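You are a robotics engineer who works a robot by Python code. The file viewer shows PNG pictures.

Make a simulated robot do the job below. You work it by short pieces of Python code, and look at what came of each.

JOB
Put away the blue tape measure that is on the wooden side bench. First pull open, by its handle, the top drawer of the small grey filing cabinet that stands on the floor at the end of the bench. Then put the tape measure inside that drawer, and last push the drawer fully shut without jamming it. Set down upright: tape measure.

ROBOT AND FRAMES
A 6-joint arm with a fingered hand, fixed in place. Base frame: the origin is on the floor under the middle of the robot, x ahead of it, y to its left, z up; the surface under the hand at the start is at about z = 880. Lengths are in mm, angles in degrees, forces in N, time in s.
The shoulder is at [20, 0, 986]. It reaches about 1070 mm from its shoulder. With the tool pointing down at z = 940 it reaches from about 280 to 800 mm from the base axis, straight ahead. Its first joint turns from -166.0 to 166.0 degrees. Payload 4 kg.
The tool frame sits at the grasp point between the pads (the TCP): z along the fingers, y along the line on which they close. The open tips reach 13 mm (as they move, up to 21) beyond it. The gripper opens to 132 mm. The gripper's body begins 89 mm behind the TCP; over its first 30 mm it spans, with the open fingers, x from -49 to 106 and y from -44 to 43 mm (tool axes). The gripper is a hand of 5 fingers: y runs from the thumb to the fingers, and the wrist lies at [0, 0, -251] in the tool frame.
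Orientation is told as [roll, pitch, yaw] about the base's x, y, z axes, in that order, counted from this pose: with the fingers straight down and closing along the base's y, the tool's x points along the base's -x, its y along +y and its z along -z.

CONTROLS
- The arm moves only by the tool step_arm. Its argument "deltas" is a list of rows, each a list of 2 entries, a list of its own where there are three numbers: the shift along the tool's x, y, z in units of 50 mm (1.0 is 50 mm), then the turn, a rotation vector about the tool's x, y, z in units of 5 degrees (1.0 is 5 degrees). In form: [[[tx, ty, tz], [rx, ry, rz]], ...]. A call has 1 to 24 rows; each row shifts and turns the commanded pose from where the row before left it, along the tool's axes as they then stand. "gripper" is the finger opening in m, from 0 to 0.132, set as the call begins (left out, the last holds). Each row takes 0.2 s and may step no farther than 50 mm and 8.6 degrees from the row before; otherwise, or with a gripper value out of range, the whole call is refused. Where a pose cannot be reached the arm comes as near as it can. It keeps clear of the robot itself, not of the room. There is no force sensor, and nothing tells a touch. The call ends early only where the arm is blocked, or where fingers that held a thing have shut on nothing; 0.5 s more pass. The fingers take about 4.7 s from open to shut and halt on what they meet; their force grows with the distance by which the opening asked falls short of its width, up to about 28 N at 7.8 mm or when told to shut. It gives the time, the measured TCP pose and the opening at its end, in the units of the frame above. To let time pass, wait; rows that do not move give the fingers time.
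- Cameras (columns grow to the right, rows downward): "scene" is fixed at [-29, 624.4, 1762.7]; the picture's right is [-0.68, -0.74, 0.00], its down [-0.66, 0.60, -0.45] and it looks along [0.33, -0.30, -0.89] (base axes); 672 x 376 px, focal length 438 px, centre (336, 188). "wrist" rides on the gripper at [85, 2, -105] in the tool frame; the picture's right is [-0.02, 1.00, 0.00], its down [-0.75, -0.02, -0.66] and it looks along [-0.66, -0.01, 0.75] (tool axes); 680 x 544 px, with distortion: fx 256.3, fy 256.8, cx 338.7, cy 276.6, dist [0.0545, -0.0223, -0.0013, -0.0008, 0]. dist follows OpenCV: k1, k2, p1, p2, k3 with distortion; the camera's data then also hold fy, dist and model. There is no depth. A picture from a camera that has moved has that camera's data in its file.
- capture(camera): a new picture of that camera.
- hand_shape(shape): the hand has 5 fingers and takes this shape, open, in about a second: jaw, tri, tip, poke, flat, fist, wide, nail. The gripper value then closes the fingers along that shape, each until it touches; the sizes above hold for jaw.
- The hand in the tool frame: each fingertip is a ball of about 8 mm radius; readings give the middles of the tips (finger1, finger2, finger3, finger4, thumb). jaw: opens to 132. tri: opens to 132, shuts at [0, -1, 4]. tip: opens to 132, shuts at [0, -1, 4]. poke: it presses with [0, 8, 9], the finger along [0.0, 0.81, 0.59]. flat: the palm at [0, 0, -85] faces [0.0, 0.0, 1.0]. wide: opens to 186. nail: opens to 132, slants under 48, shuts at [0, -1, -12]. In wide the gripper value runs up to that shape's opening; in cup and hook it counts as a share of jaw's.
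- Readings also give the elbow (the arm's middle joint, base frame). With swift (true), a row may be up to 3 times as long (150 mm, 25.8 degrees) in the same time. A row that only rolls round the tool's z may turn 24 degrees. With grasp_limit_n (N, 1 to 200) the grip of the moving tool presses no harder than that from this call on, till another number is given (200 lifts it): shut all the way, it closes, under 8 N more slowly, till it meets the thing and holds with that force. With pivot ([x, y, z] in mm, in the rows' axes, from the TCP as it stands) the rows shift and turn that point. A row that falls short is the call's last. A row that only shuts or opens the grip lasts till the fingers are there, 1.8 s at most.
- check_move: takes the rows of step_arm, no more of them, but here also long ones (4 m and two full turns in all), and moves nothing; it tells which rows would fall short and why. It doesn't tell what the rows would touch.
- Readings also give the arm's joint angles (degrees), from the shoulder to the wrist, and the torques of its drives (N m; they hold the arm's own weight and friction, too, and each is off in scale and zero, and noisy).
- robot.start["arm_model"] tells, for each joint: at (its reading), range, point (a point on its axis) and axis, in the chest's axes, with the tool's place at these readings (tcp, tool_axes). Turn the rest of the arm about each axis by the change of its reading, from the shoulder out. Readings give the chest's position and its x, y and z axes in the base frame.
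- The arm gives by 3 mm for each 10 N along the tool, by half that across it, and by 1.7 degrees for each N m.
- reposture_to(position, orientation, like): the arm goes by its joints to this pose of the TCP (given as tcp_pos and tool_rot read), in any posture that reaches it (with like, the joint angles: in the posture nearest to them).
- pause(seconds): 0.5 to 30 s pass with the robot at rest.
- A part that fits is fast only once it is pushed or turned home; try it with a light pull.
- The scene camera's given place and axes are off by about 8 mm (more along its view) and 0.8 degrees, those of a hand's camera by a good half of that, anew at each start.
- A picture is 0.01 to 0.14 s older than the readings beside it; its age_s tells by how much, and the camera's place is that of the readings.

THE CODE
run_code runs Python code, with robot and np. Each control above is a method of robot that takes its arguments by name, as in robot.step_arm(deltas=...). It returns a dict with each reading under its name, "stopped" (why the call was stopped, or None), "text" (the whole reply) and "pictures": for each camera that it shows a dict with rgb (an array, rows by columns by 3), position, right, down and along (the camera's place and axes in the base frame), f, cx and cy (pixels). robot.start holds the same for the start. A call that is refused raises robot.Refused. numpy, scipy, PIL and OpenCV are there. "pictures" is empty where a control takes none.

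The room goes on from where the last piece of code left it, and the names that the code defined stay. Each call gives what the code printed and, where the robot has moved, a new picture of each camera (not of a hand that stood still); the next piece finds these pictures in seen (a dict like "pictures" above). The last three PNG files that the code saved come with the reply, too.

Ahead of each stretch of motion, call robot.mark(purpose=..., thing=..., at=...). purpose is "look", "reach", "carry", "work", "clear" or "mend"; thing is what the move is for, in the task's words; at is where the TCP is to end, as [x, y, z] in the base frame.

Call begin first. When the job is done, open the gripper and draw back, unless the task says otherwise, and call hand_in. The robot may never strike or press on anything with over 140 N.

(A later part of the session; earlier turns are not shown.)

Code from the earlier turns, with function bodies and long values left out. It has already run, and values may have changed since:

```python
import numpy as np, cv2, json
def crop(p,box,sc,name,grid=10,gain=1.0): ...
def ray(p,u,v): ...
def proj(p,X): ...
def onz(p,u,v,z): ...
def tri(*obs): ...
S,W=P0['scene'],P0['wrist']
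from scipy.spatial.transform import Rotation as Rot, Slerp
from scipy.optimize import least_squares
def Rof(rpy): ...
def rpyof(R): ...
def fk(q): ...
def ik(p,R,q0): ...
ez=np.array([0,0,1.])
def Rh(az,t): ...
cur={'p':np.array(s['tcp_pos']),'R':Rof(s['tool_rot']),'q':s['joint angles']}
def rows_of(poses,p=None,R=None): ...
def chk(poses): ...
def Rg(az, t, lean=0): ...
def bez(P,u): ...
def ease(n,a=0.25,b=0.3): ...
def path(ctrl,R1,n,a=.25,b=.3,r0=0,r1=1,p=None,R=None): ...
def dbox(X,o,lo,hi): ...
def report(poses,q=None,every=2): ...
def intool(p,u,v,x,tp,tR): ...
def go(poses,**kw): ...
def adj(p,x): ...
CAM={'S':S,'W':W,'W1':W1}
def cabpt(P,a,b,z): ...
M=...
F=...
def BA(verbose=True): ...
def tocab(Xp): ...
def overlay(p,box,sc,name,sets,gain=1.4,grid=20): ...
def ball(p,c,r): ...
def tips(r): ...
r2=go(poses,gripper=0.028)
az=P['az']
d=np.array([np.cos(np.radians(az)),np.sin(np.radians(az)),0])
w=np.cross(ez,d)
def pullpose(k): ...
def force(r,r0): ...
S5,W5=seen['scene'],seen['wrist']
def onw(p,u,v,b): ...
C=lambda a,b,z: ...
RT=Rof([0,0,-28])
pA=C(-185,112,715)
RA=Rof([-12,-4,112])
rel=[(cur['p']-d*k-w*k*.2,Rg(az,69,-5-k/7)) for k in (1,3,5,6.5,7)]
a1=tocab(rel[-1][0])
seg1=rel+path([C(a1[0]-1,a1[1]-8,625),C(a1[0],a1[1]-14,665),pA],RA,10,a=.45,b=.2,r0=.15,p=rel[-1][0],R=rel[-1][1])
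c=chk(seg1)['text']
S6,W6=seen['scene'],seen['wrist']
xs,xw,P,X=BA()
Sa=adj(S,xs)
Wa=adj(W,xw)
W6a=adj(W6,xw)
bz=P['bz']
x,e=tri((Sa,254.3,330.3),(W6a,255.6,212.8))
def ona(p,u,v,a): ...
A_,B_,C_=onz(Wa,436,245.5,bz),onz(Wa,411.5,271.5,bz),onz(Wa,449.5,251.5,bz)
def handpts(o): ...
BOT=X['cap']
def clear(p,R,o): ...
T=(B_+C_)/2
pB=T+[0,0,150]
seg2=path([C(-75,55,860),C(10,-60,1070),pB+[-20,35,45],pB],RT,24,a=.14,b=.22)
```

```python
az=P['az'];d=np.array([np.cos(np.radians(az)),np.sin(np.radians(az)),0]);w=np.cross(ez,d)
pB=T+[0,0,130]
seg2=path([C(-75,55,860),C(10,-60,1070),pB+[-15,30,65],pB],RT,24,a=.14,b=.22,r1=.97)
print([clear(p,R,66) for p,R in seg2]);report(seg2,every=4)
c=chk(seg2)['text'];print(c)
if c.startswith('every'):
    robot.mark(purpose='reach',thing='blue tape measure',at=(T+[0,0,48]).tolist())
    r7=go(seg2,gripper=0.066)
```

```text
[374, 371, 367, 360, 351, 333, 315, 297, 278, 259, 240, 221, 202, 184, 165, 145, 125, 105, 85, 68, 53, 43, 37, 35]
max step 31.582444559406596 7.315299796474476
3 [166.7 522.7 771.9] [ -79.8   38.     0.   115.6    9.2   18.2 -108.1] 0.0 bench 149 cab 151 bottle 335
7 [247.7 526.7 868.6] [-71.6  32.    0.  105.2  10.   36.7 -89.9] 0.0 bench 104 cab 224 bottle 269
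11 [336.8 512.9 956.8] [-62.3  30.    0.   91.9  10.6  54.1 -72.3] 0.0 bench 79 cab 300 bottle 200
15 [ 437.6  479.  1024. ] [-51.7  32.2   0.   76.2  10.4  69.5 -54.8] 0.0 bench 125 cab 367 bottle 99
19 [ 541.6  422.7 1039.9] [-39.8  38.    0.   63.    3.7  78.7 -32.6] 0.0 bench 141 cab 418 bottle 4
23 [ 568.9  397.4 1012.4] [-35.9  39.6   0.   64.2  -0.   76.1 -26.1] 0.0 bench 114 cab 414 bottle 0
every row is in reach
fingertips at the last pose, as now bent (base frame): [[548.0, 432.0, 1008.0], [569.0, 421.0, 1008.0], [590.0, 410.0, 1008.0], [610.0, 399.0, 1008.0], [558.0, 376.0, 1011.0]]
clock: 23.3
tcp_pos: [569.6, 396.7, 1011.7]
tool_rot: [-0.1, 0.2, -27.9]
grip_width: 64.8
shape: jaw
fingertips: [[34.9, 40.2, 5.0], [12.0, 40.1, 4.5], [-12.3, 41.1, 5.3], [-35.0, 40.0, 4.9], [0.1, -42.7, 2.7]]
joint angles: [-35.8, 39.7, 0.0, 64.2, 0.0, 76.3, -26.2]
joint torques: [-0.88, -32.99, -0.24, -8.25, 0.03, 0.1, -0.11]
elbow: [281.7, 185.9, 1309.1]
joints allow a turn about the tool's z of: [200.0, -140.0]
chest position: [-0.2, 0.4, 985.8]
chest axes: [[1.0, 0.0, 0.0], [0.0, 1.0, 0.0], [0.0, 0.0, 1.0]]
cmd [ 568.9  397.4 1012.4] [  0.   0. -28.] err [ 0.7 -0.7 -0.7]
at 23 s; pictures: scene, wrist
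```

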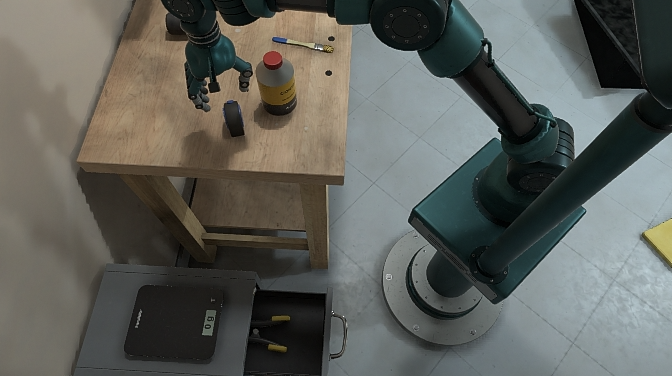

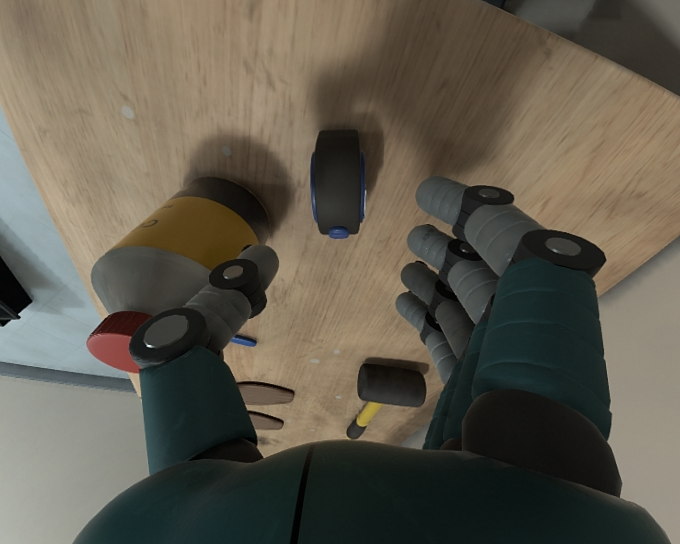

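```python
S7,W7=seen['scene'],seen['wrist']
crop(W7,(280,115,400,255),8,'a.png',gain=2)
crop(W7,(90,80,380,380),4,'b.png',gain=1.3,grid=20)
```

```text
at 23 s; pictures: a.png, b.png
```

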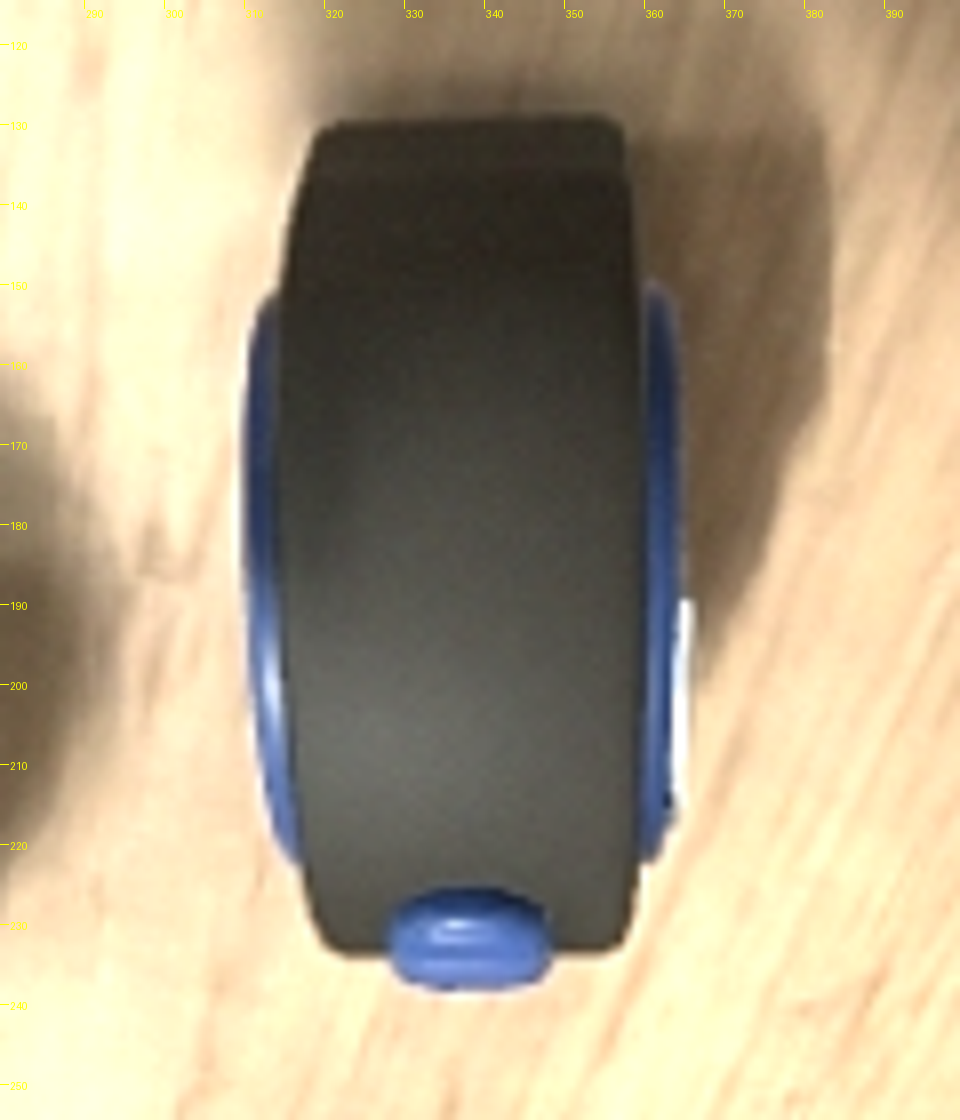

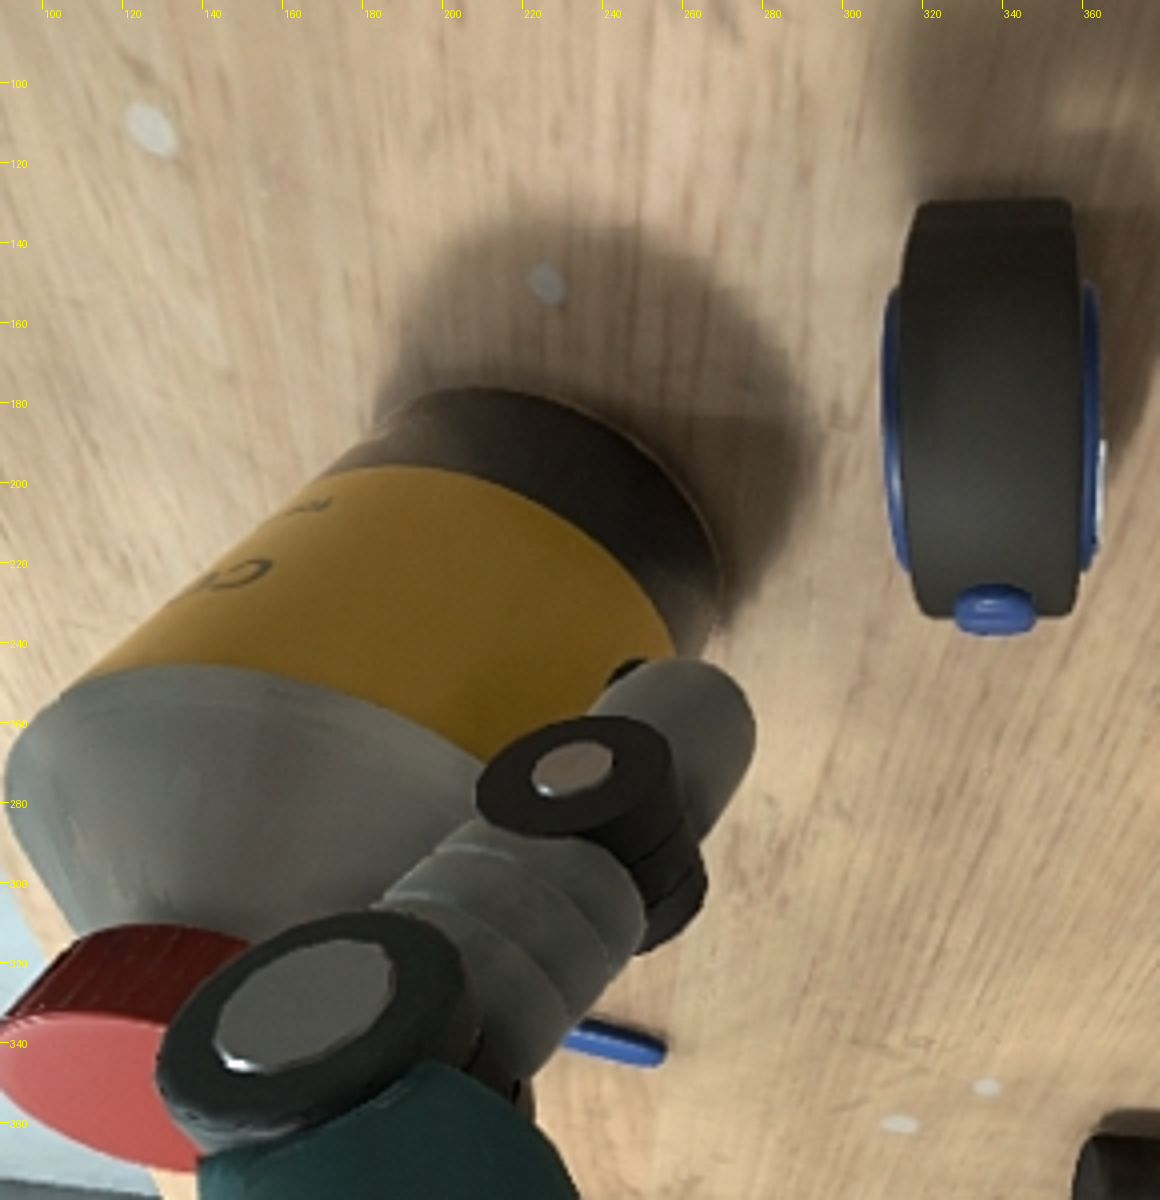

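```python
CAM['W7']=W7
F['white spot']['W7']=(127.2,111.7);F['white2']['W7']=(314.2,360.5);F['tape corner']['W7']=(319,129.5);F['tape corner2']['W7']=(357.3,128.7);F['tape btn']['W7']=(338,232)
xs,xw,P,X=BA();Sa=adj(S,xs);Wa=adj(W,xw);W6a=adj(W6,xw);W7a=adj(W7,xw);bz=P['bz']
T0=np.array([T[0],T[1],bz])
def loc(x):return RT.T@(x-T0)*[1,1,-1]
def ony(p,u,v,y):
    o,dd=ray(p,u,v);return loc(o+dd*(y-loc(o)[1])/(dd@RT[:,1]))
print('base',loc(onz(W7a,319,129.5,bz)),loc(onz(W7a,357.3,128.7,bz)),loc(onz(Wa,436,245.5,bz)),loc(onz(Wa,411.5,271.5,bz)),'btn',loc(X['tape btn']))
for uv,h in (((313.7,170),56),((360,170),56),((309.5,178),52),((365,178),52),((318,232),65),((359,232),65)):print(uv,loc(onz(W7a,*uv,bz+h)))
D=np.array([ony(Wa,400+a/12-.5,230+b/12-.5,-17) for a,b in ((380,298),(450,335),(473,420),(430,560),(350,642),(270,661),(205,615),(198,520),(250,405),(310,333))])
f=least_squares(lambda c:np.hypot(D[:,0]-c[0],D[:,2]-c[1])-c[2],[0,35,25]);print('disc',f.x,f.fun)
for v in (150.5,222,233.7,238,135.5):
    o,dd=ray(W7a,338,v);o2=loc(o);d2=loc(o+dd)-o2;n=np.array([d2[2],-d2[0]]);n/=np.linalg.norm(n);print(v,n@(f.x[:2]-o2[[0,2]]))
print([onw(W6a,340,247.8,b) for b in (240,242,244)],tocab(onz(W6a,300,71,513)),tocab(onz(W6a,300,63,578)))
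```

```text
rms 0.8312616483169812 max 5.185073383596059
[5.94, 13.59, -4.55, 0.2, 0.26, -0.88, 0.57, 2.14, 1.57, -0.24, -0.52, -0.59]
{'ox': (332.1, 0.5), 'oy': (562.8, 0.8), 'az': (45.1, 0.2), 'h': (622.4, 1.7), 'wd': (278.8, 1.0), 'dp': (402.1, 2.8), 'hz': (554.4, 1.8), 'pit': (96.6, 0.5), 'hl': (55.4, 0.3), 'wall': (21.5, 0.6), 'top': (22.6, 0.8), 'bz': (883.8, 1.8), 'sz': (641.8, 1.8)}
{'bench corner': array([291.9, 290.8, 883.4]), 'cap': array([ 549.9,  274.1, 1033.3]), 'white spot': array([450.5, 274.2, 883.3]), 'white2': array([818.7, 207.9, 883.7]), 'tape corner': array([530.4, 397.8, 884.4]), 'tape corner2': array([544.6, 424.7, 884.1]), 'tape btn': array([587.2, 384.3, 944.7]), 'brush tip': array([724.5, 160.7, 889.9]), 'button': array([338.8, 689. , 644.4]), 'd1': array([329.3, 715.3, 641.8]), 'd2': array([312.1, 697.7, 641.7]), 'd3': array([269.9, 740.6, 641.7]), 'd4': array([287.1, 758.3, 641.8]), 'hole1': array([541.2, 120.8, 883.8]), 'hole2': array([626.5,  36.3, 883.8])}
base [ 34.2 -18.   -0. ] [34.3 12.5 -0. ] [ 33.5 -16.   -0. ] [-33.  -16.8  -0. ] btn [-22.3  -3.   60.9]
(313.7, 170) [ 22.4 -18.4  56. ]
(360, 170) [22.  12.6 56. ]
(309.5, 178) [ 15.7 -22.3  52. ]
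(365, 178) [15.2 16.6 52. ]
(318, 232) [-19.8 -18.   65. ]
(359, 232) [-20.1  13.1  65. ]
disc [-0.3 29.9 28.2] [ 0.4 -1.2 -0.2  1.2  0.4 -1.  -0.3  0.6 -0.4  0.5]
150.5 26.232998769641352
222 -26.978658871037677
233.7 -36.48886527838231
238 -40.01129105097629
135.5 35.92903117477029
[array([-79.3, 240.4, 516.2]), array([-77.7, 242.4, 513.2]), array([-76. , 244.4, 510.2])] [-129.1   36.9  513. ] [-156.1   34.2  578. ]
at 23 s; pictures: none, as the robot has not moved
```

```python
TC=T0+RT[:,0]*0.3-RT[:,1]*2.7
pT=TC+[0,0,45]
robot.mark(purpose='reach',thing='blue tape measure',at=pT.tolist())
r8=go(path([pT+[0,0,50],pT],RT,8,a=.25,b=.55))
if np.linalg.norm(np.array(r8['tcp_pos'])-pT)<2.5 and not r8['stopped']:
    r9=go([(cur['p'],cur['R'])],gripper=0.0,grasp_limit_n=20)
```

```text
clock: 25.2
tcp_pos: [568.6, 396.0, 927.9]
tool_rot: [-0.1, 0.1, -27.9]
grip_width: 64.8
shape: jaw
fingertips: [[34.9, 40.2, 5.0], [12.0, 40.1, 4.5], [-12.3, 41.1, 5.3], [-35.0, 40.0, 4.9], [0.1, -42.7, 2.7]]
joint angles: [-35.8, 42.3, 0.0, 72.7, 0.1, 65.1, -26.3]
joint torques: [-0.88, -33.25, -0.26, -7.5, -0.07, 0.08, -0.07]
elbow: [295.0, 195.6, 1296.7]
joints allow a turn about the tool's z of: [200.0, -140.0]
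chest position: [-0.2, 0.4, 985.8]
chest axes: [[1.0, 0.0, 0.0], [0.0, 1.0, 0.0], [0.0, 0.0, 1.0]]
cmd [567.4 395.2 928.8] [  0.   0. -28.] err [ 1.2  0.8 -0.9]
clock: 27.5
tcp_pos: [568.5, 396.0, 927.8]
tool_rot: [-0.1, 0.1, -27.9]
grip_width: 27.7
shape: jaw
fingertips: [[34.6, 19.3, 5.1], [11.7, 19.6, 4.8], [-11.9, 20.3, 5.7], [-35.0, 20.0, 5.2], [-0.4, -25.1, 3.5]]
joint angles: [-35.8, 42.3, 0.0, 72.8, 0.0, 65.0, -26.2]
joint torques: [-0.4, -33.28, -0.26, -7.9, -0.09, 0.12, -0.02]
elbow: [294.1, 198.4, 1294.6]
joints allow a turn about the tool's z of: [200.0, -140.0]
chest position: [-0.2, 0.4, 985.8]
chest axes: [[1.0, 0.0, 0.0], [0.0, 1.0, 0.0], [0.0, 0.0, 1.0]]
cmd [567.4 395.2 928.8] [  0.   0. -28.] err [ 1.1  0.8 -1. ]
at 28 s; pictures: scene, wrist
```

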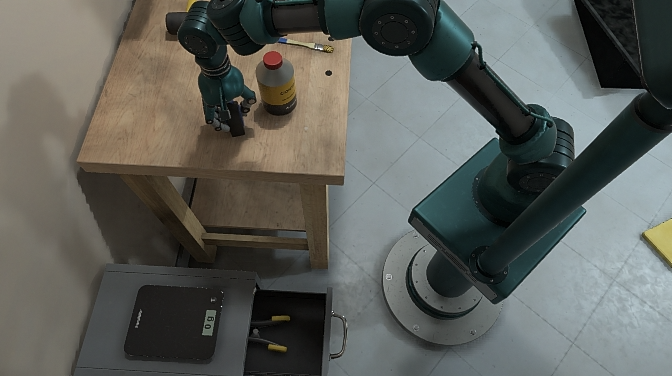

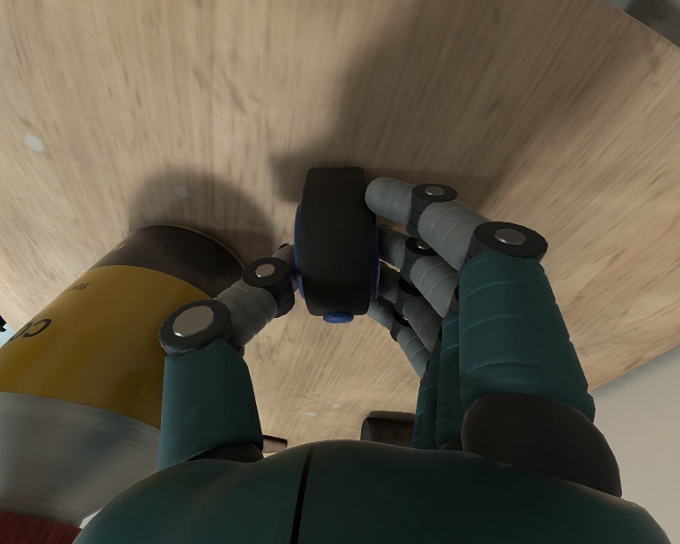

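```python
W9=seen['wrist'];az=P['az'];d=np.array([np.cos(np.radians(az)),np.sin(np.radians(az)),0]);w=np.cross(ez,d)
RP=Rof([0,0,az]);pC=C(-134,139,672);pP=C(-134,139,556)
seg3=path([cur['p']+[5,10,200],C(20,-90,1080),C(-60,130,1000),pC+[0,0,150],pC],RP,24,a=.2,b=.25,r0=.1,r1=.92)
print([clear(p,R,30) for p,R in seg3[:10]]);report(seg3)
TP=np.array([[x,y,45.] for x in(-35,35) for y in(-20,20)])
print([round(dbox(TP@R.T+p,X['bench corner']*[1,1,0],(0,-1500,0),(620,0,bz))) for p,R in seg3])
c=chk(seg3)['text'];print(c)
```

```text
[26, 27, 32, 52, 76, 106, 138, 170, 199, 225]
max step 41.42822208302858 4.788916709043187
1 [567.3 396.4 946. ] [-35.9  41.4   0.   71.6  -0.   67.  -26.1] 0.0 bench 48 cab 357 bottle 0
3 [558.6 405.5 996. ] [-37.   39.5   0.   67.2  -0.   73.3 -25. ] 0.0 bench 98 cab 393 bottle 0
5 [ 510.   439.1 1046.8] [-41.9  36.    0.   65.6  -0.   78.5 -28.5] 0.0 bench 149 cab 413 bottle 36
7 [ 438.7  479.8 1051. ] [-48.9  32.8   0.   70.7  -0.   76.5 -31. ] 0.0 bench 153 cab 400 bottle 108
9 [ 367.3  514.8 1028.5] [-56.   31.1   0.   77.3  -0.   71.6 -33.5] 0.0 bench 131 cab 375 bottle 177
11 [299.8 542.3 989.3] [-62.7  31.1   0.   83.8  -0.   65.1 -36.4] 0.0 bench 120 cab 336 bottle 241
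13 [239.5 561.2 936. ] [-68.6  32.8   0.   89.9  -0.   57.3 -40. ] 0.0 bench 139 cab 283 bottle 297
15 [190.4 570.5 870.1] [-73.4  36.3   0.   95.3  -0.   48.4 -44.9] 0.0 bench 178 cab 220 bottle 341
17 [156.9 571.1 794.4] [-76.5  41.6   0.   99.6  -0.   38.8 -51.3] 0.0 bench 207 cab 157 bottle 371
19 [142.4 567.8 727.1] [-77.8  47.4   0.  101.6  -0.   31.  -57.2] 0.0 bench 221 cab 117 bottle 395
21 [139.2 566.2 685.8] [-78.1  51.5   0.  101.6  -0.   26.9 -56.9] 0.0 bench 222 cab 100 bottle 408
23 [139.  566.1 672. ] [-78.1  52.9   0.  101.4  -0.   25.7 -56.9] 0.0 bench 222 cab 96 bottle 413
[4, 17, 39, 67, 98, 118, 125, 122, 117, 120, 131, 148, 170, 195, 219, 240, 257, 269, 277, 282, 282, 283, 283, 283]
every row is in reach
fingertips at the last pose, as now bent (base frame): [[102.0, 554.0, 667.0], [117.0, 571.0, 667.0], [134.0, 588.0, 667.0], [150.0, 604.0, 667.0], [157.0, 548.0, 669.0]]
at 28 s; pictures: scene, wrist
```

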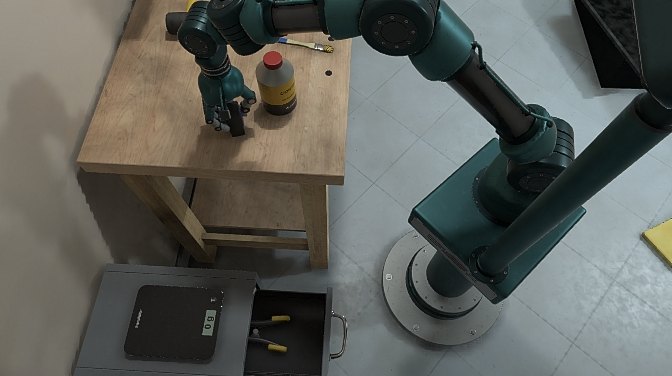

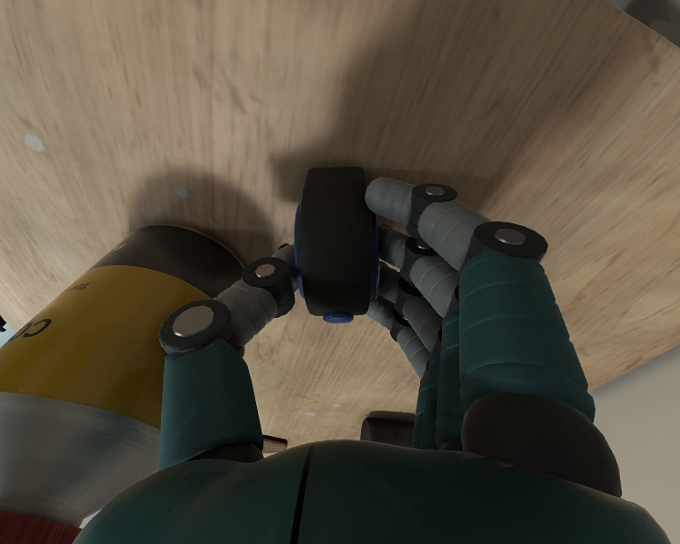

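```python
robot.mark(purpose='carry',thing='blue tape measure, into the top drawer',at=pP.tolist())
r10=go(seg3)
```

```text
clock: 32.6
tcp_pos: [140.4, 565.1, 672.2]
tool_rot: [-0.1, 0.1, 45.2]
grip_width: 27.7
shape: jaw
fingertips: [[34.6, 19.3, 5.1], [11.7, 19.6, 4.8], [-11.9, 20.3, 5.7], [-35.0, 20.0, 5.2], [-0.4, -25.1, 3.5]]
joint angles: [-77.9, 53.0, 0.0, 101.3, 0.0, 26.0, -57.2]
joint torques: [-0.08, -34.71, -0.27, -4.73, -0.03, 0.14, -0.11]
elbow: [99.8, 379.8, 1229.8]
joints allow a turn about the tool's z of: [230.0, -110.0]
chest position: [-0.2, 0.4, 985.8]
chest axes: [[1.0, 0.0, 0.0], [0.0, 1.0, 0.0], [0.0, 0.0, 1.0]]
cmd [139.  566.1 672. ] [ 0.   0.  45.1] err [ 1.4 -1.   0.2]
at 33 s; pictures: scene, wrist
```

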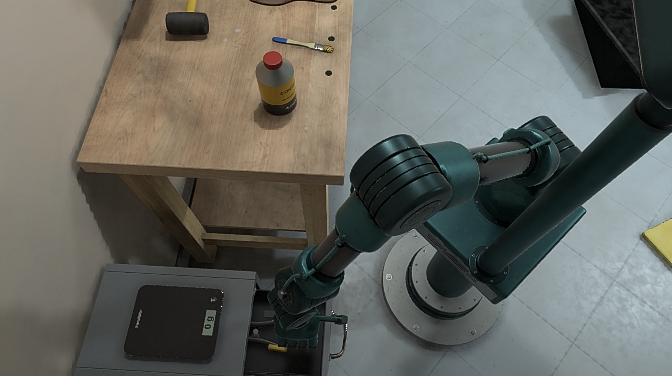

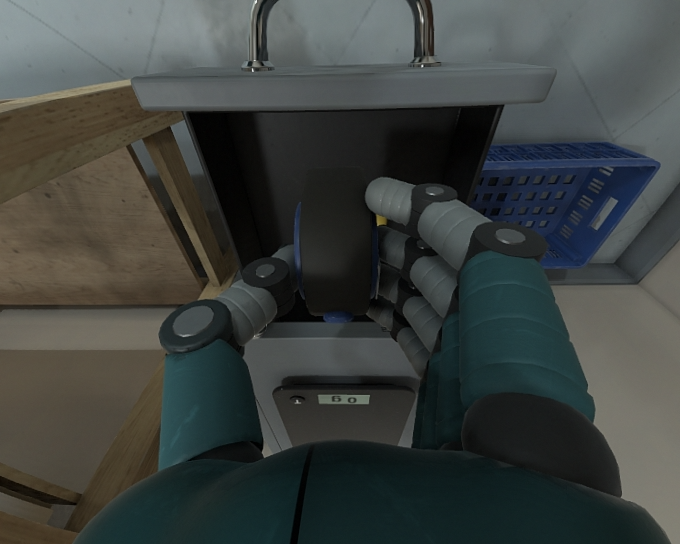

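```python
W10=seen['wrist'];W10a=adj(W10,xw)
crop(W10,(160,50,530,260),4.4,'a.png',gain=4,grid=10)
g=W10['rgb'].astype(float).mean(2)
print('row125 L',np.round(g[123:128,184:240].mean(0)).astype(int).tolist())
print('row125 R',np.round(g[123:128,448:504].mean(0)).astype(int).tolist())
print('col340',np.round(g[60:116,335:345].mean(1)).astype(int).tolist())
print(tocab(onz(W10a,340,109.5,599)),tocab(onz(W10a,257,66,P['hz'])),tocab(onz(W10a,425,62,P['hz'])))
```

```text
row125 L [97, 97, 70, 43, 51, 49, 31, 24, 14, 4, 3, 3, 3, 2, 3, 3, 3, 3, 3, 3, 3, 3, 3, 4, 4, 3, 3, 3, 3, 3, 3, 3, 4, 4, 3, 3, 4, 3, 3, 3, 2, 3, 2, 2, 3, 4, 5, 5, 6, 6, 7, 7, 8, 8, 8, 8]
row125 R [13, 13, 12, 9, 9, 7, 8, 10, 8, 3, 1, 2, 2, 3, 3, 2, 3, 3, 3, 4, 3, 4, 5, 5, 4, 5, 5, 5, 5, 5, 5, 4, 5, 5, 6, 7, 6, 6, 7, 7, 6, 6, 7, 18, 34, 36, 26, 19, 22, 51, 76, 81, 78, 77, 80, 82]
col340 [107, 106, 106, 106, 102, 86, 75, 82, 92, 89, 89, 91, 89, 87, 76, 75, 79, 81, 83, 82, 80, 79, 80, 81, 81, 82, 82, 82, 82, 84, 83, 83, 83, 83, 82, 82, 82, 82, 82, 82, 82, 83, 83, 84, 82, 77, 72, 66, 64, 46, 16, 18, 32, 33, 33, 33]
[-188.8  139.   599. ] [-206.3   83.6  554.4] [-206.6  194.2  554.4]
at 33 s; pictures: a.png
```

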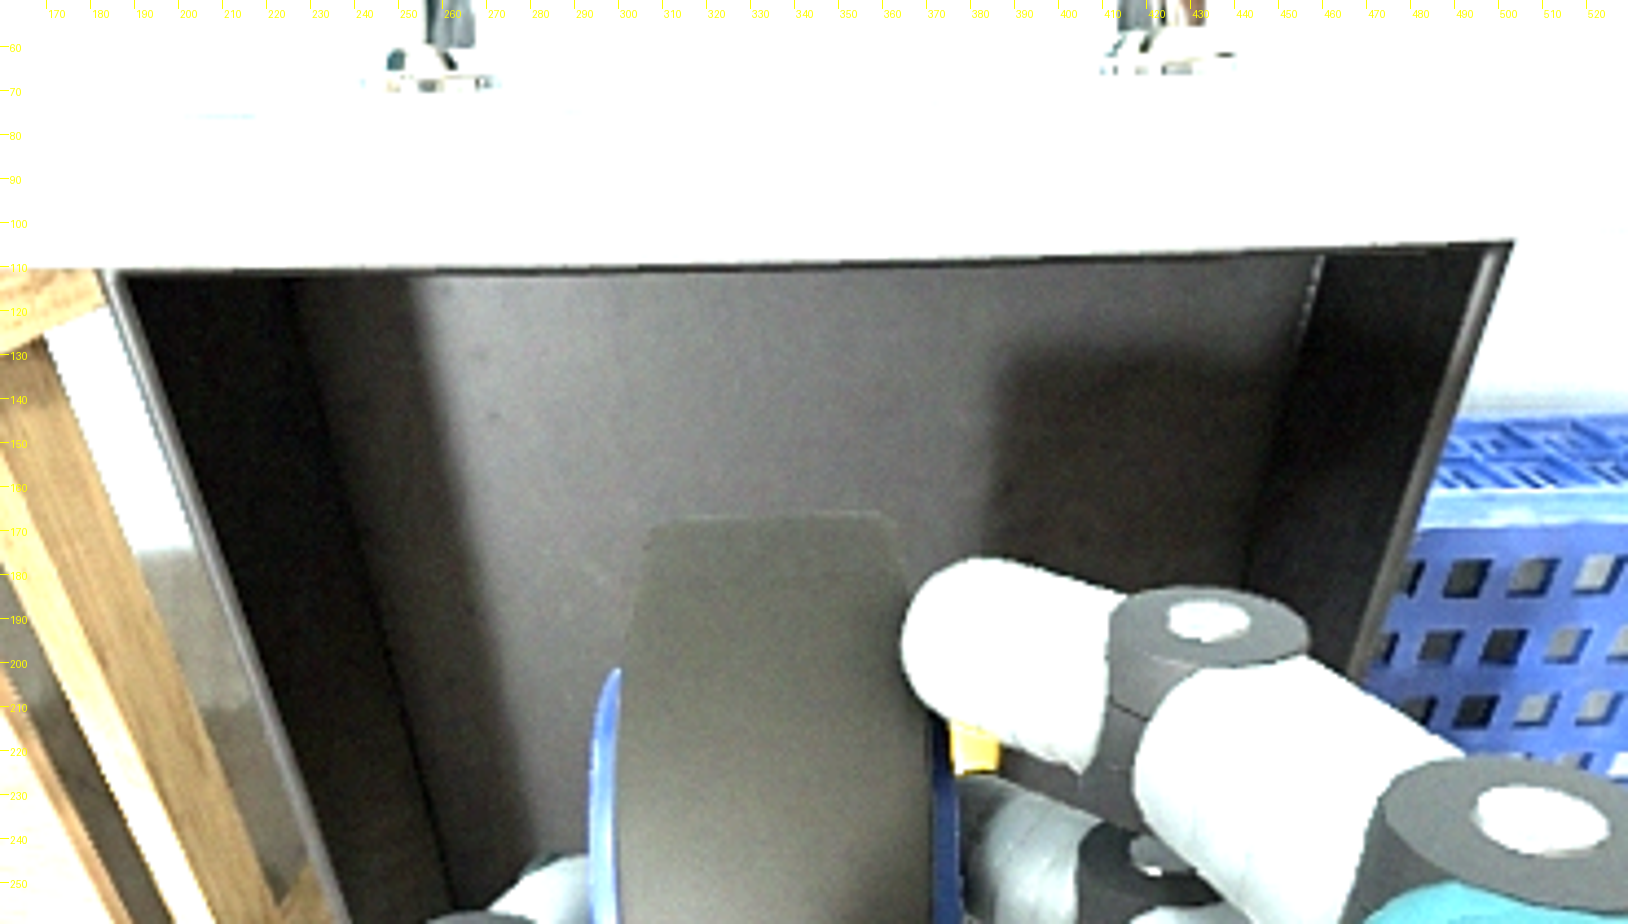

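```python
for z in (506,510,514,518):
    print(z,'L',tocab(onz(W10a,252.5,213,z))[1].round(1),tocab(onz(W10a,228,125,z))[1].round(1),'R',tocab(onz(W10a,456,123,z))[1].round(1),'W6 near',tocab(onz(W6a,300,71,z))[1].round(1),'far',tocab(onz(W6a,340,247.8,z))[1].round(1))
for z in (574,578):print(z,[tocab(onz(W10a,u,125,z))[1].round(1) for u in (186,191.5,491,497)],tocab(onz(W6a,300,63,z))[1].round(1),tocab(onz(W6a,340,273.5,z))[1].round(1),tocab(onz(W10a,340,111.5,z)))
```

```text
506 L 35.3 34.6 R 242.3 W6 near 36.8 far 247.2
510 L 36.9 36.2 R 240.8 W6 near 36.9 far 244.5
514 L 38.4 37.8 R 239.3 W6 near 36.9 far 241.8
518 L 40.0 39.4 R 237.9 W6 near 37.0 far 239.2
574 [np.float64(32.6), np.float64(36.4), np.float64(240.8), np.float64(244.7)] 34.1 242.2 [-183.9  138.6  574. ]
578 [np.float64(34.8), np.float64(38.5), np.float64(238.8), np.float64(242.7)] 34.2 238.8 [-184.5  138.6  578. ]
at 33 s; pictures: none, as the robot has not moved
```

```python
pP=C(-131,140,555.5)
robot.mark(purpose='carry',thing='blue tape measure, into the top drawer',at=pP.tolist())
r11=go(path([pP+[0,0,90],pP+[0,0,70],pP],RP,12,a=.2,b=.65))
print(force(r11,r10),tocab(r11['tcp_pos']))
W11=r11['pictures']['wrist']
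crop(W11,(200,110,480,350),5,'a.png',gain=3,grid=10)
```

```text
clock: 35.2
tcp_pos: [141.5, 568.9, 562.3]
tool_rot: [0.0, 0.1, 45.2]
grip_width: 28.3
shape: jaw
fingertips: [[34.8, 17.8, 5.2], [11.8, 18.5, 4.9], [-11.8, 18.9, 5.1], [-34.9, 19.5, 4.6], [-0.1, -25.9, 2.9]]
joint angles: [-77.9, 65.2, 0.0, 96.1, -0.1, 18.7, -57.1]
joint torques: [-1.11, -25.07, -0.28, -2.9, 0.09, -0.9, -0.02]
elbow: [108.8, 421.0, 1137.2]
joints allow a turn about the tool's z of: [230.0, -110.0]
chest position: [-0.3, 0.2, 985.8]
chest axes: [[1.0, 0.0, 0.0001], [0.0, 1.0, 0.0003], [-0.0001, -0.0003, 1.0]]
cmd [140.4 568.9 555.5] [ 0.   0.  45.1] err [ 1.1 -0.   6.8]
[  1.1   2.2 -18.2] [-130.3  139.2  562.3]
Traceback (most recent call last):
  File "code33", line 6, in <module>
    W11=r11['pictures']['wrist']
        ~~~~~~~~~~~~~~~^^^^^^^^^
KeyError: 'wrist'
at 35 s; pictures: scene, wrist
```

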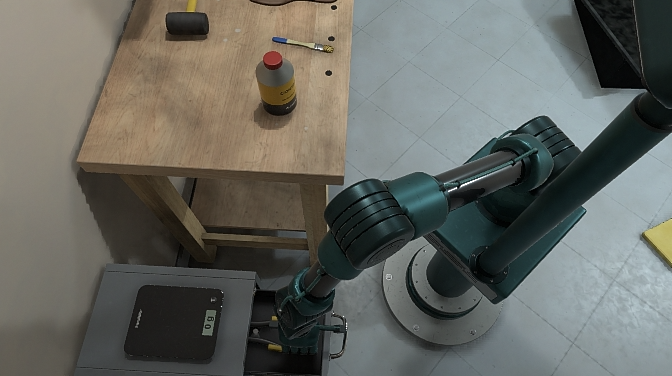

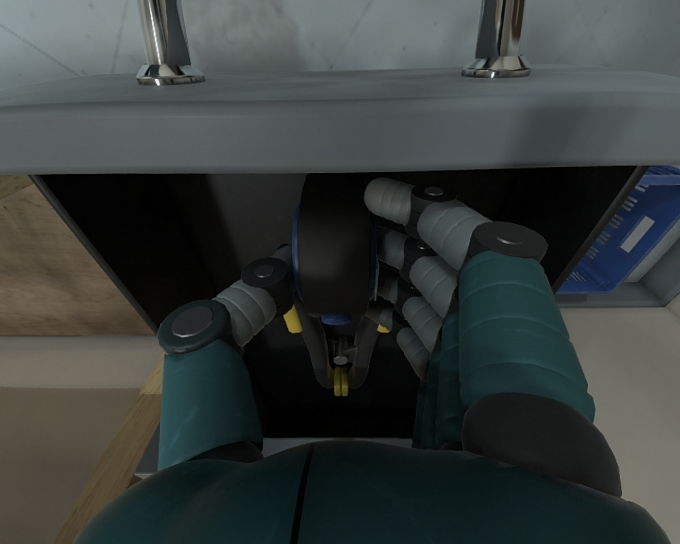

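```python
pU=pP+[0,0,6.3]
pD=C(-165,140,648);RD=Rof([0,0,az-14])
seg4=[(pU,RP)]*5+path([pU+[0,0,60],pU+[0,0,82],pD],RD,8,a=.45,b=.2,r0=.6,p=pU)
for p,R in seg4[4:]:print(tocab(p),rpyof(R))
robot.mark(purpose='clear',thing='blue tape measure',at=pD.tolist())
r12=go(seg4,gripper=0.054,grasp_limit_n=200)
```

```text
[-131.   140.   561.8] [ 0.   0.  45.1]
[-131.   140.   564.4] [ 0.   0.  45.1]
[-131.   140.   572.4] [ 0.   0.  45.1]
[-131.1  140.   585.6] [ 0.   0.  45.1]
[-131.8  140.   604.1] [ 0.   0.  45.1]
[-134.4  140.   622.9] [ 0.   0.  45.1]
[-143.2  140.   639.4] [ 0.   0.  39.1]
[-159.1  140.   647. ] [ 0.   0.  33.1]
[-165.  140.  648.] [ 0.   0.  31.1]
clock: 38.3
tcp_pos: [118.1, 543.8, 645.5]
tool_rot: [0.2, 0.0, 31.1]
grip_width: 54.0
shape: jaw
fingertips: [[34.0, 34.7, 5.4], [12.4, 33.8, 5.8], [-11.4, 33.4, 4.3], [-35.3, 34.7, 5.3], [0.5, -37.4, 2.8]]
joint angles: [-79.8, 54.2, 0.0, 105.7, 0.0, 20.0, -41.2]
joint torques: [-0.52, -31.6, -0.27, -3.2, -0.18, 0.2, -0.11]
elbow: [90.9, 385.3, 1218.9]
joints allow a turn about the tool's z of: [210.0, -130.0]
chest position: [-0.2, 0.4, 985.8]
chest axes: [[1.0, 0.0, 0.0], [0.0, 1.0, 0.0], [0.0, 0.0, 1.0]]
cmd [116.4 544.9 648. ] [ 0.   0.  31.1] err [ 1.7 -1.1 -2.5]
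at 38 s; pictures: scene, wrist
```

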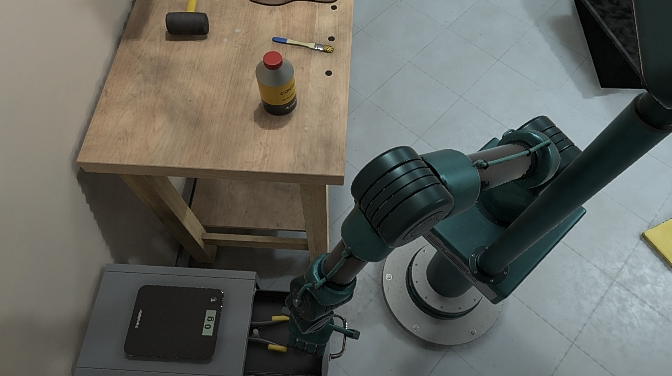

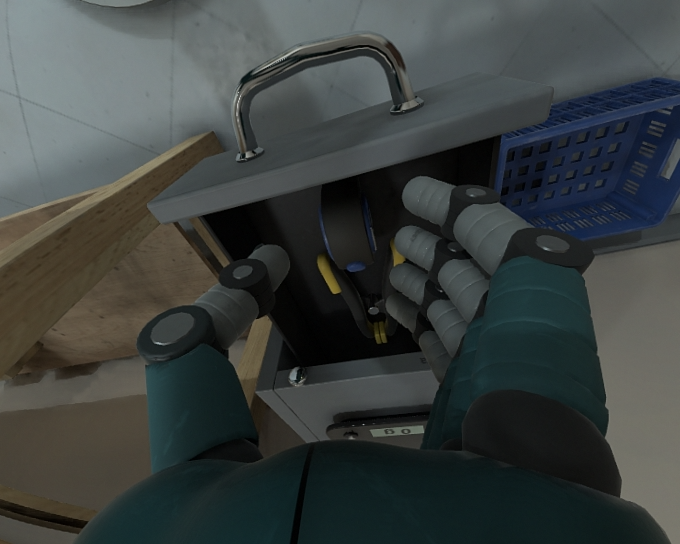

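```python
W12=seen['wrist'];W12a=adj(W12,xw)
t=np.linspace(0,np.pi,25)
out=[C(-131+36*np.cos(a),138.5+b,518+31+36*np.sin(a)) for a in t for b in(-15,15)]
overlay(W12,(220,20,460,350),4,'a.png',[(proj(W12a,out),'lime'),(proj(W12a,[C(-131+22.5,138.5,518+61)]),'red')],gain=3)
print('bar',tocab(onz(W12a,318,50,P['hz'])),'feet',tocab(onz(W12a,249.5,155,P['hz'])),tocab(onz(W12a,407,107,P['hz'])),'pin',tocab(onz(W12a,374,311,541)))
BT=np.array([0,28.5,-3.])
def pushpose(abar):
    f=np.clip((abar+250)/190,0,1)
    R=Rh(az,82-20*f)@Rot.from_euler('y',4*(1-f),degrees=True).as_matrix()
    return C(abar,P['wd']/2,P['hz'])-R@BT,R
pE,RE=pushpose(-260);print(tocab(pE),tocab(pE-251*RE[:,2]))
seg5=path([C(-260,138,662),C(-312,136,630),C(-303,139,570),pE],RE,14,a=.2,b=.25,r1=.9)
report(seg5)
for p,R in seg5:
    L=handpts(20);Q=np.array([tocab(x) for x in L[:,:3]@R.T+p])
    print(tocab(p),'bar',round((np.hypot(Q[:,0]+247,Q[:,2]-554.4)-L[:,3]-5).min()),'front',round((np.hypot(np.maximum(0,abs(Q[:,0]+197)-9),np.maximum(0,Q[:,2]-600))-L[:,3]).min()))
print(chk(seg5+[pushpose(a) for a in(-240,-200,-150,-100,-38)])['text'])
```

```text
bar [-246.4  149.2  554.4] feet [-206.4   84.4  554.4] [-206.3  195.6  554.4] pin [ -1.4 140.5 541. ]
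[-287.8  139.6  547.5] [-322.7  122.1  795.5]
max step 18.92292528717395 7.769340707896369
1 [107.1 535.2 649.7] [-80.6  53.1   0.  108.4  -0.3  17.9 -34.9] 0.0 bench 210 cab 114 bottle 411
3 [ 82.4 509.3 650.6] [-82.5  51.2   0.  115.3  -0.8  11.1 -18.3] 0.0 bench 207 cab 137 bottle 412
5 [ 56.8 482.5 643.5] [-85.3  50.7   0.  121.7  -0.5   3.2  -0.2] 0.0 bench 223 cab 167 bottle 430
7 [ 34.9 459.9 623.1] [-88.5  52.7   0.  126.3   0.5  -5.2  18.4] 0.0 bench 252 cab 197 bottle 456
9 [ 24.2 450.  588.9] [-91.   57.4   0.  127.3   2.  -12.4  36.7] 0.0 bench 254 cab 218 bottle 453
11 [ 26.7 453.9 557.1] [-91.4  61.9   0.  125.1   3.1 -15.4  46.7] 0.0 bench 249 cab 221 bottle 452
13 [ 29.9 457.6 547.5] [-90.9  63.2   0.  123.8   3.  -15.4  46.2] 0.0 bench 248 cab 216 bottle 451
[-168.3  139.9  648.5] bar 88 front 35
[-178.4  139.7  649.7] bar 86 front 36
[-195.3  139.3  650.8] bar 82 front 36
[-214.2  138.9  650.6] bar 79 front 39
[-233.   138.5  648.3] bar 74 front 35
[-251.2  138.1  643.5] bar 71 front 32
[-268.3  137.8  635.3] bar 64 front 33
[-282.7  137.7  623.1] bar 51 front 40
[-292.7  137.9  607.2] bar 38 front 48
[-297.3  138.3  588.9] bar 26 front 49
[-296.4  138.8  570.1] bar 18 front 44
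[-292.8  139.3  557.1] bar 13 front 38
[-289.2  139.5  549.8] bar 8 front 33
[-287.8  139.6  547.5] bar 6 front 32
every row is in reach
fingertips at the last pose, as now bent (base frame): [[190.0, 665.0, 550.0], [205.0, 648.0, 550.0], [222.0, 631.0, 550.0], [239.0, 615.0, 550.0], [169.0, 594.0, 518.0]]
at 38 s; pictures: scene, wrist, a.png
```

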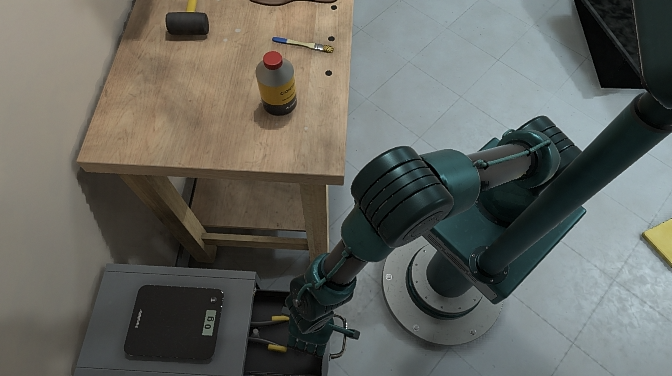

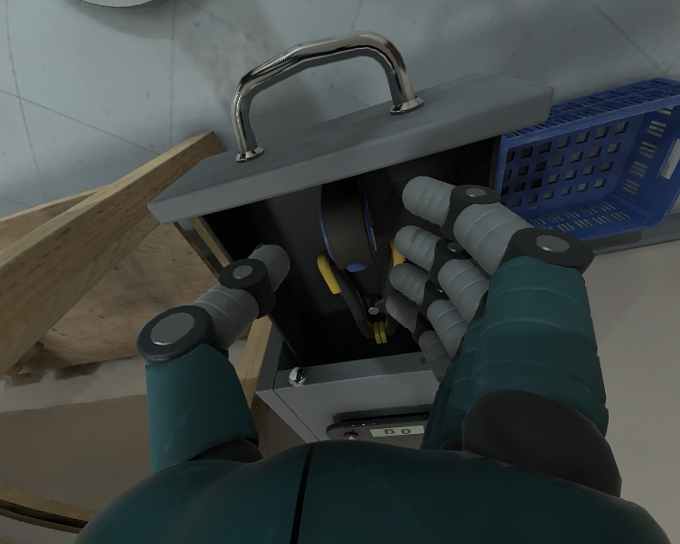

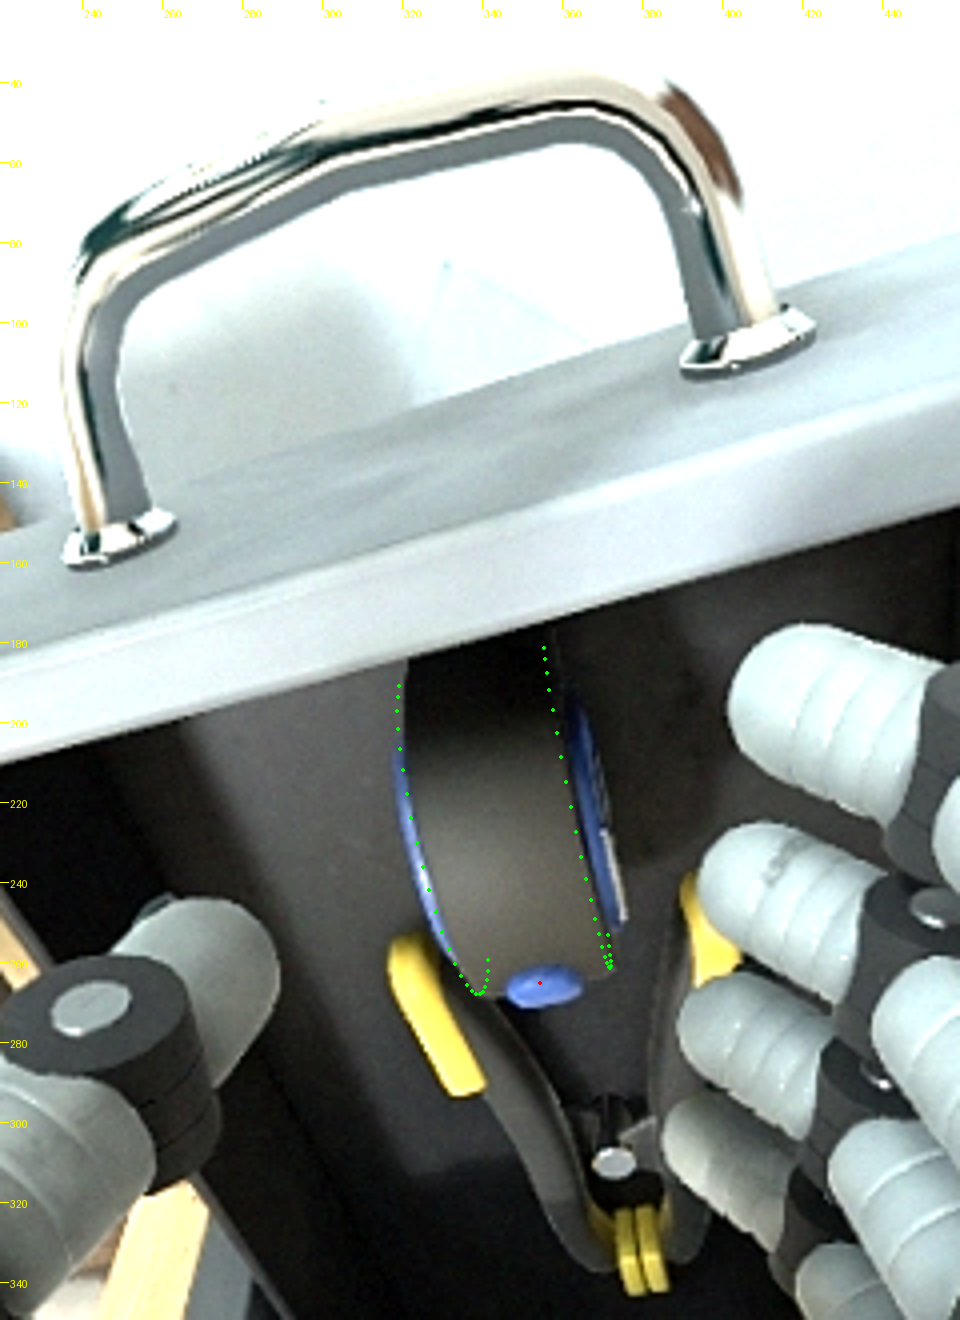

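```python
robot.mark(purpose='reach',thing='handle of the top drawer',at=pE.tolist())
r13=go(seg5,gripper=0.002)
```

```text
clock: 41.6
tcp_pos: [32.8, 454.5, 545.9]
tool_rot: [8.0, 4.0, -44.5]
grip_width: 0.0
shape: jaw
fingertips: [[34.6, -2.5, 1.4], [11.4, 5.0, 5.1], [-11.7, 4.3, 5.1], [-34.8, -2.2, 2.2], [0.1, -2.6, 0.4]]
joint angles: [-90.7, 63.2, 0.0, 124.2, 3.0, -15.8, 46.0]
joint torques: [-0.93, -30.68, -0.25, 1.34, 0.13, -0.1, -0.09]
elbow: [15.2, 426.0, 1151.1]
joints allow a turn about the tool's z of: [120.0, -210.0]
chest position: [-0.2, 0.4, 985.8]
chest axes: [[1.0, 0.0, 0.0], [0.0, 1.0, 0.0], [0.0, 0.0, 1.0]]
cmd [ 29.9 457.6 547.5] [  8.    4.  -44.4] err [ 2.9 -3.1 -1.6]
at 42 s; pictures: scene, wrist
```

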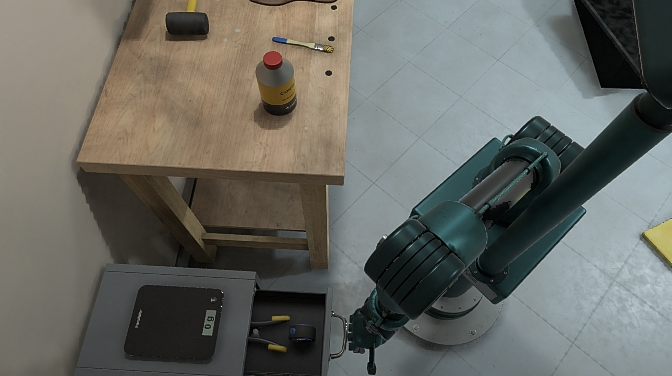

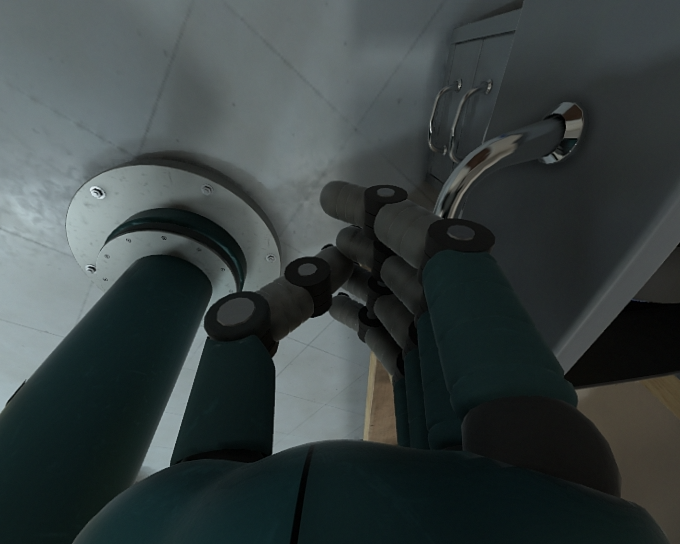

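```python
S13=seen['scene'];crop(S13,(235,275,385,376),9,'a.png',gain=2.4)
cur['p']=np.array(r13['tcp_pos']);cur['R']=Rof(r13['tool_rot'])
BT=np.array([0,25.5,-3.])
a_s=tocab(cur['p']+cur['R']@BT)[0];off=cur['p']-pushpose(a_s)[0];print(a_s,off)
seg6=[]
for i,e in enumerate(ease(22,.25,.4)):
    p,R=pushpose(a_s+(-37.5-a_s)*e);seg6.append((p+off*max(0,1-(i+1)/3),R))
robot.mark(purpose='work',thing='top drawer, pushed shut',at=seg6[-1][0].tolist())
r14=go(seg6)
print(tocab(r14['tcp_pos']),tocab(cur['p']),force(r14,r2))
```

```text
-263.17869863899955 [ 3. -3. -2.]
clock: 46.7
tcp_pos: [187.8, 619.6, 541.9]
tool_rot: [27.9, -0.2, -44.9]
grip_width: 0.0
shape: jaw
fingertips: [[35.4, 1.9, 5.1], [11.1, 3.1, 5.3], [-12.3, 1.1, 2.9], [-34.6, 2.6, 4.7], [-0.1, -7.5, 3.3]]
joint angles: [-83.8, 69.7, 0.0, 100.2, 17.5, -11.6, 38.8]
joint torques: [1.87, -35.81, -0.26, -5.87, 2.0, -1.7, -0.09]
elbow: [63.5, 438.1, 1103.6]
joints allow a turn about the tool's z of: [130.0, -210.0]
chest position: [-0.3, 0.3, 985.8]
chest axes: [[1.0, 0.0, 0.0001], [0.0, 1.0, 0.0001], [-0.0001, -0.0001, 1.0]]
cmd [192.  619.7 539.8] [ 28.    0.  -44.9] err [-4.2 -0.1  2.1]
[-61.7 142.3 541.9] [-58.6 139.4 539.8] [ 8.6  0.1 -2. ]
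at 47 s; pictures: scene, wrist, a.png
```

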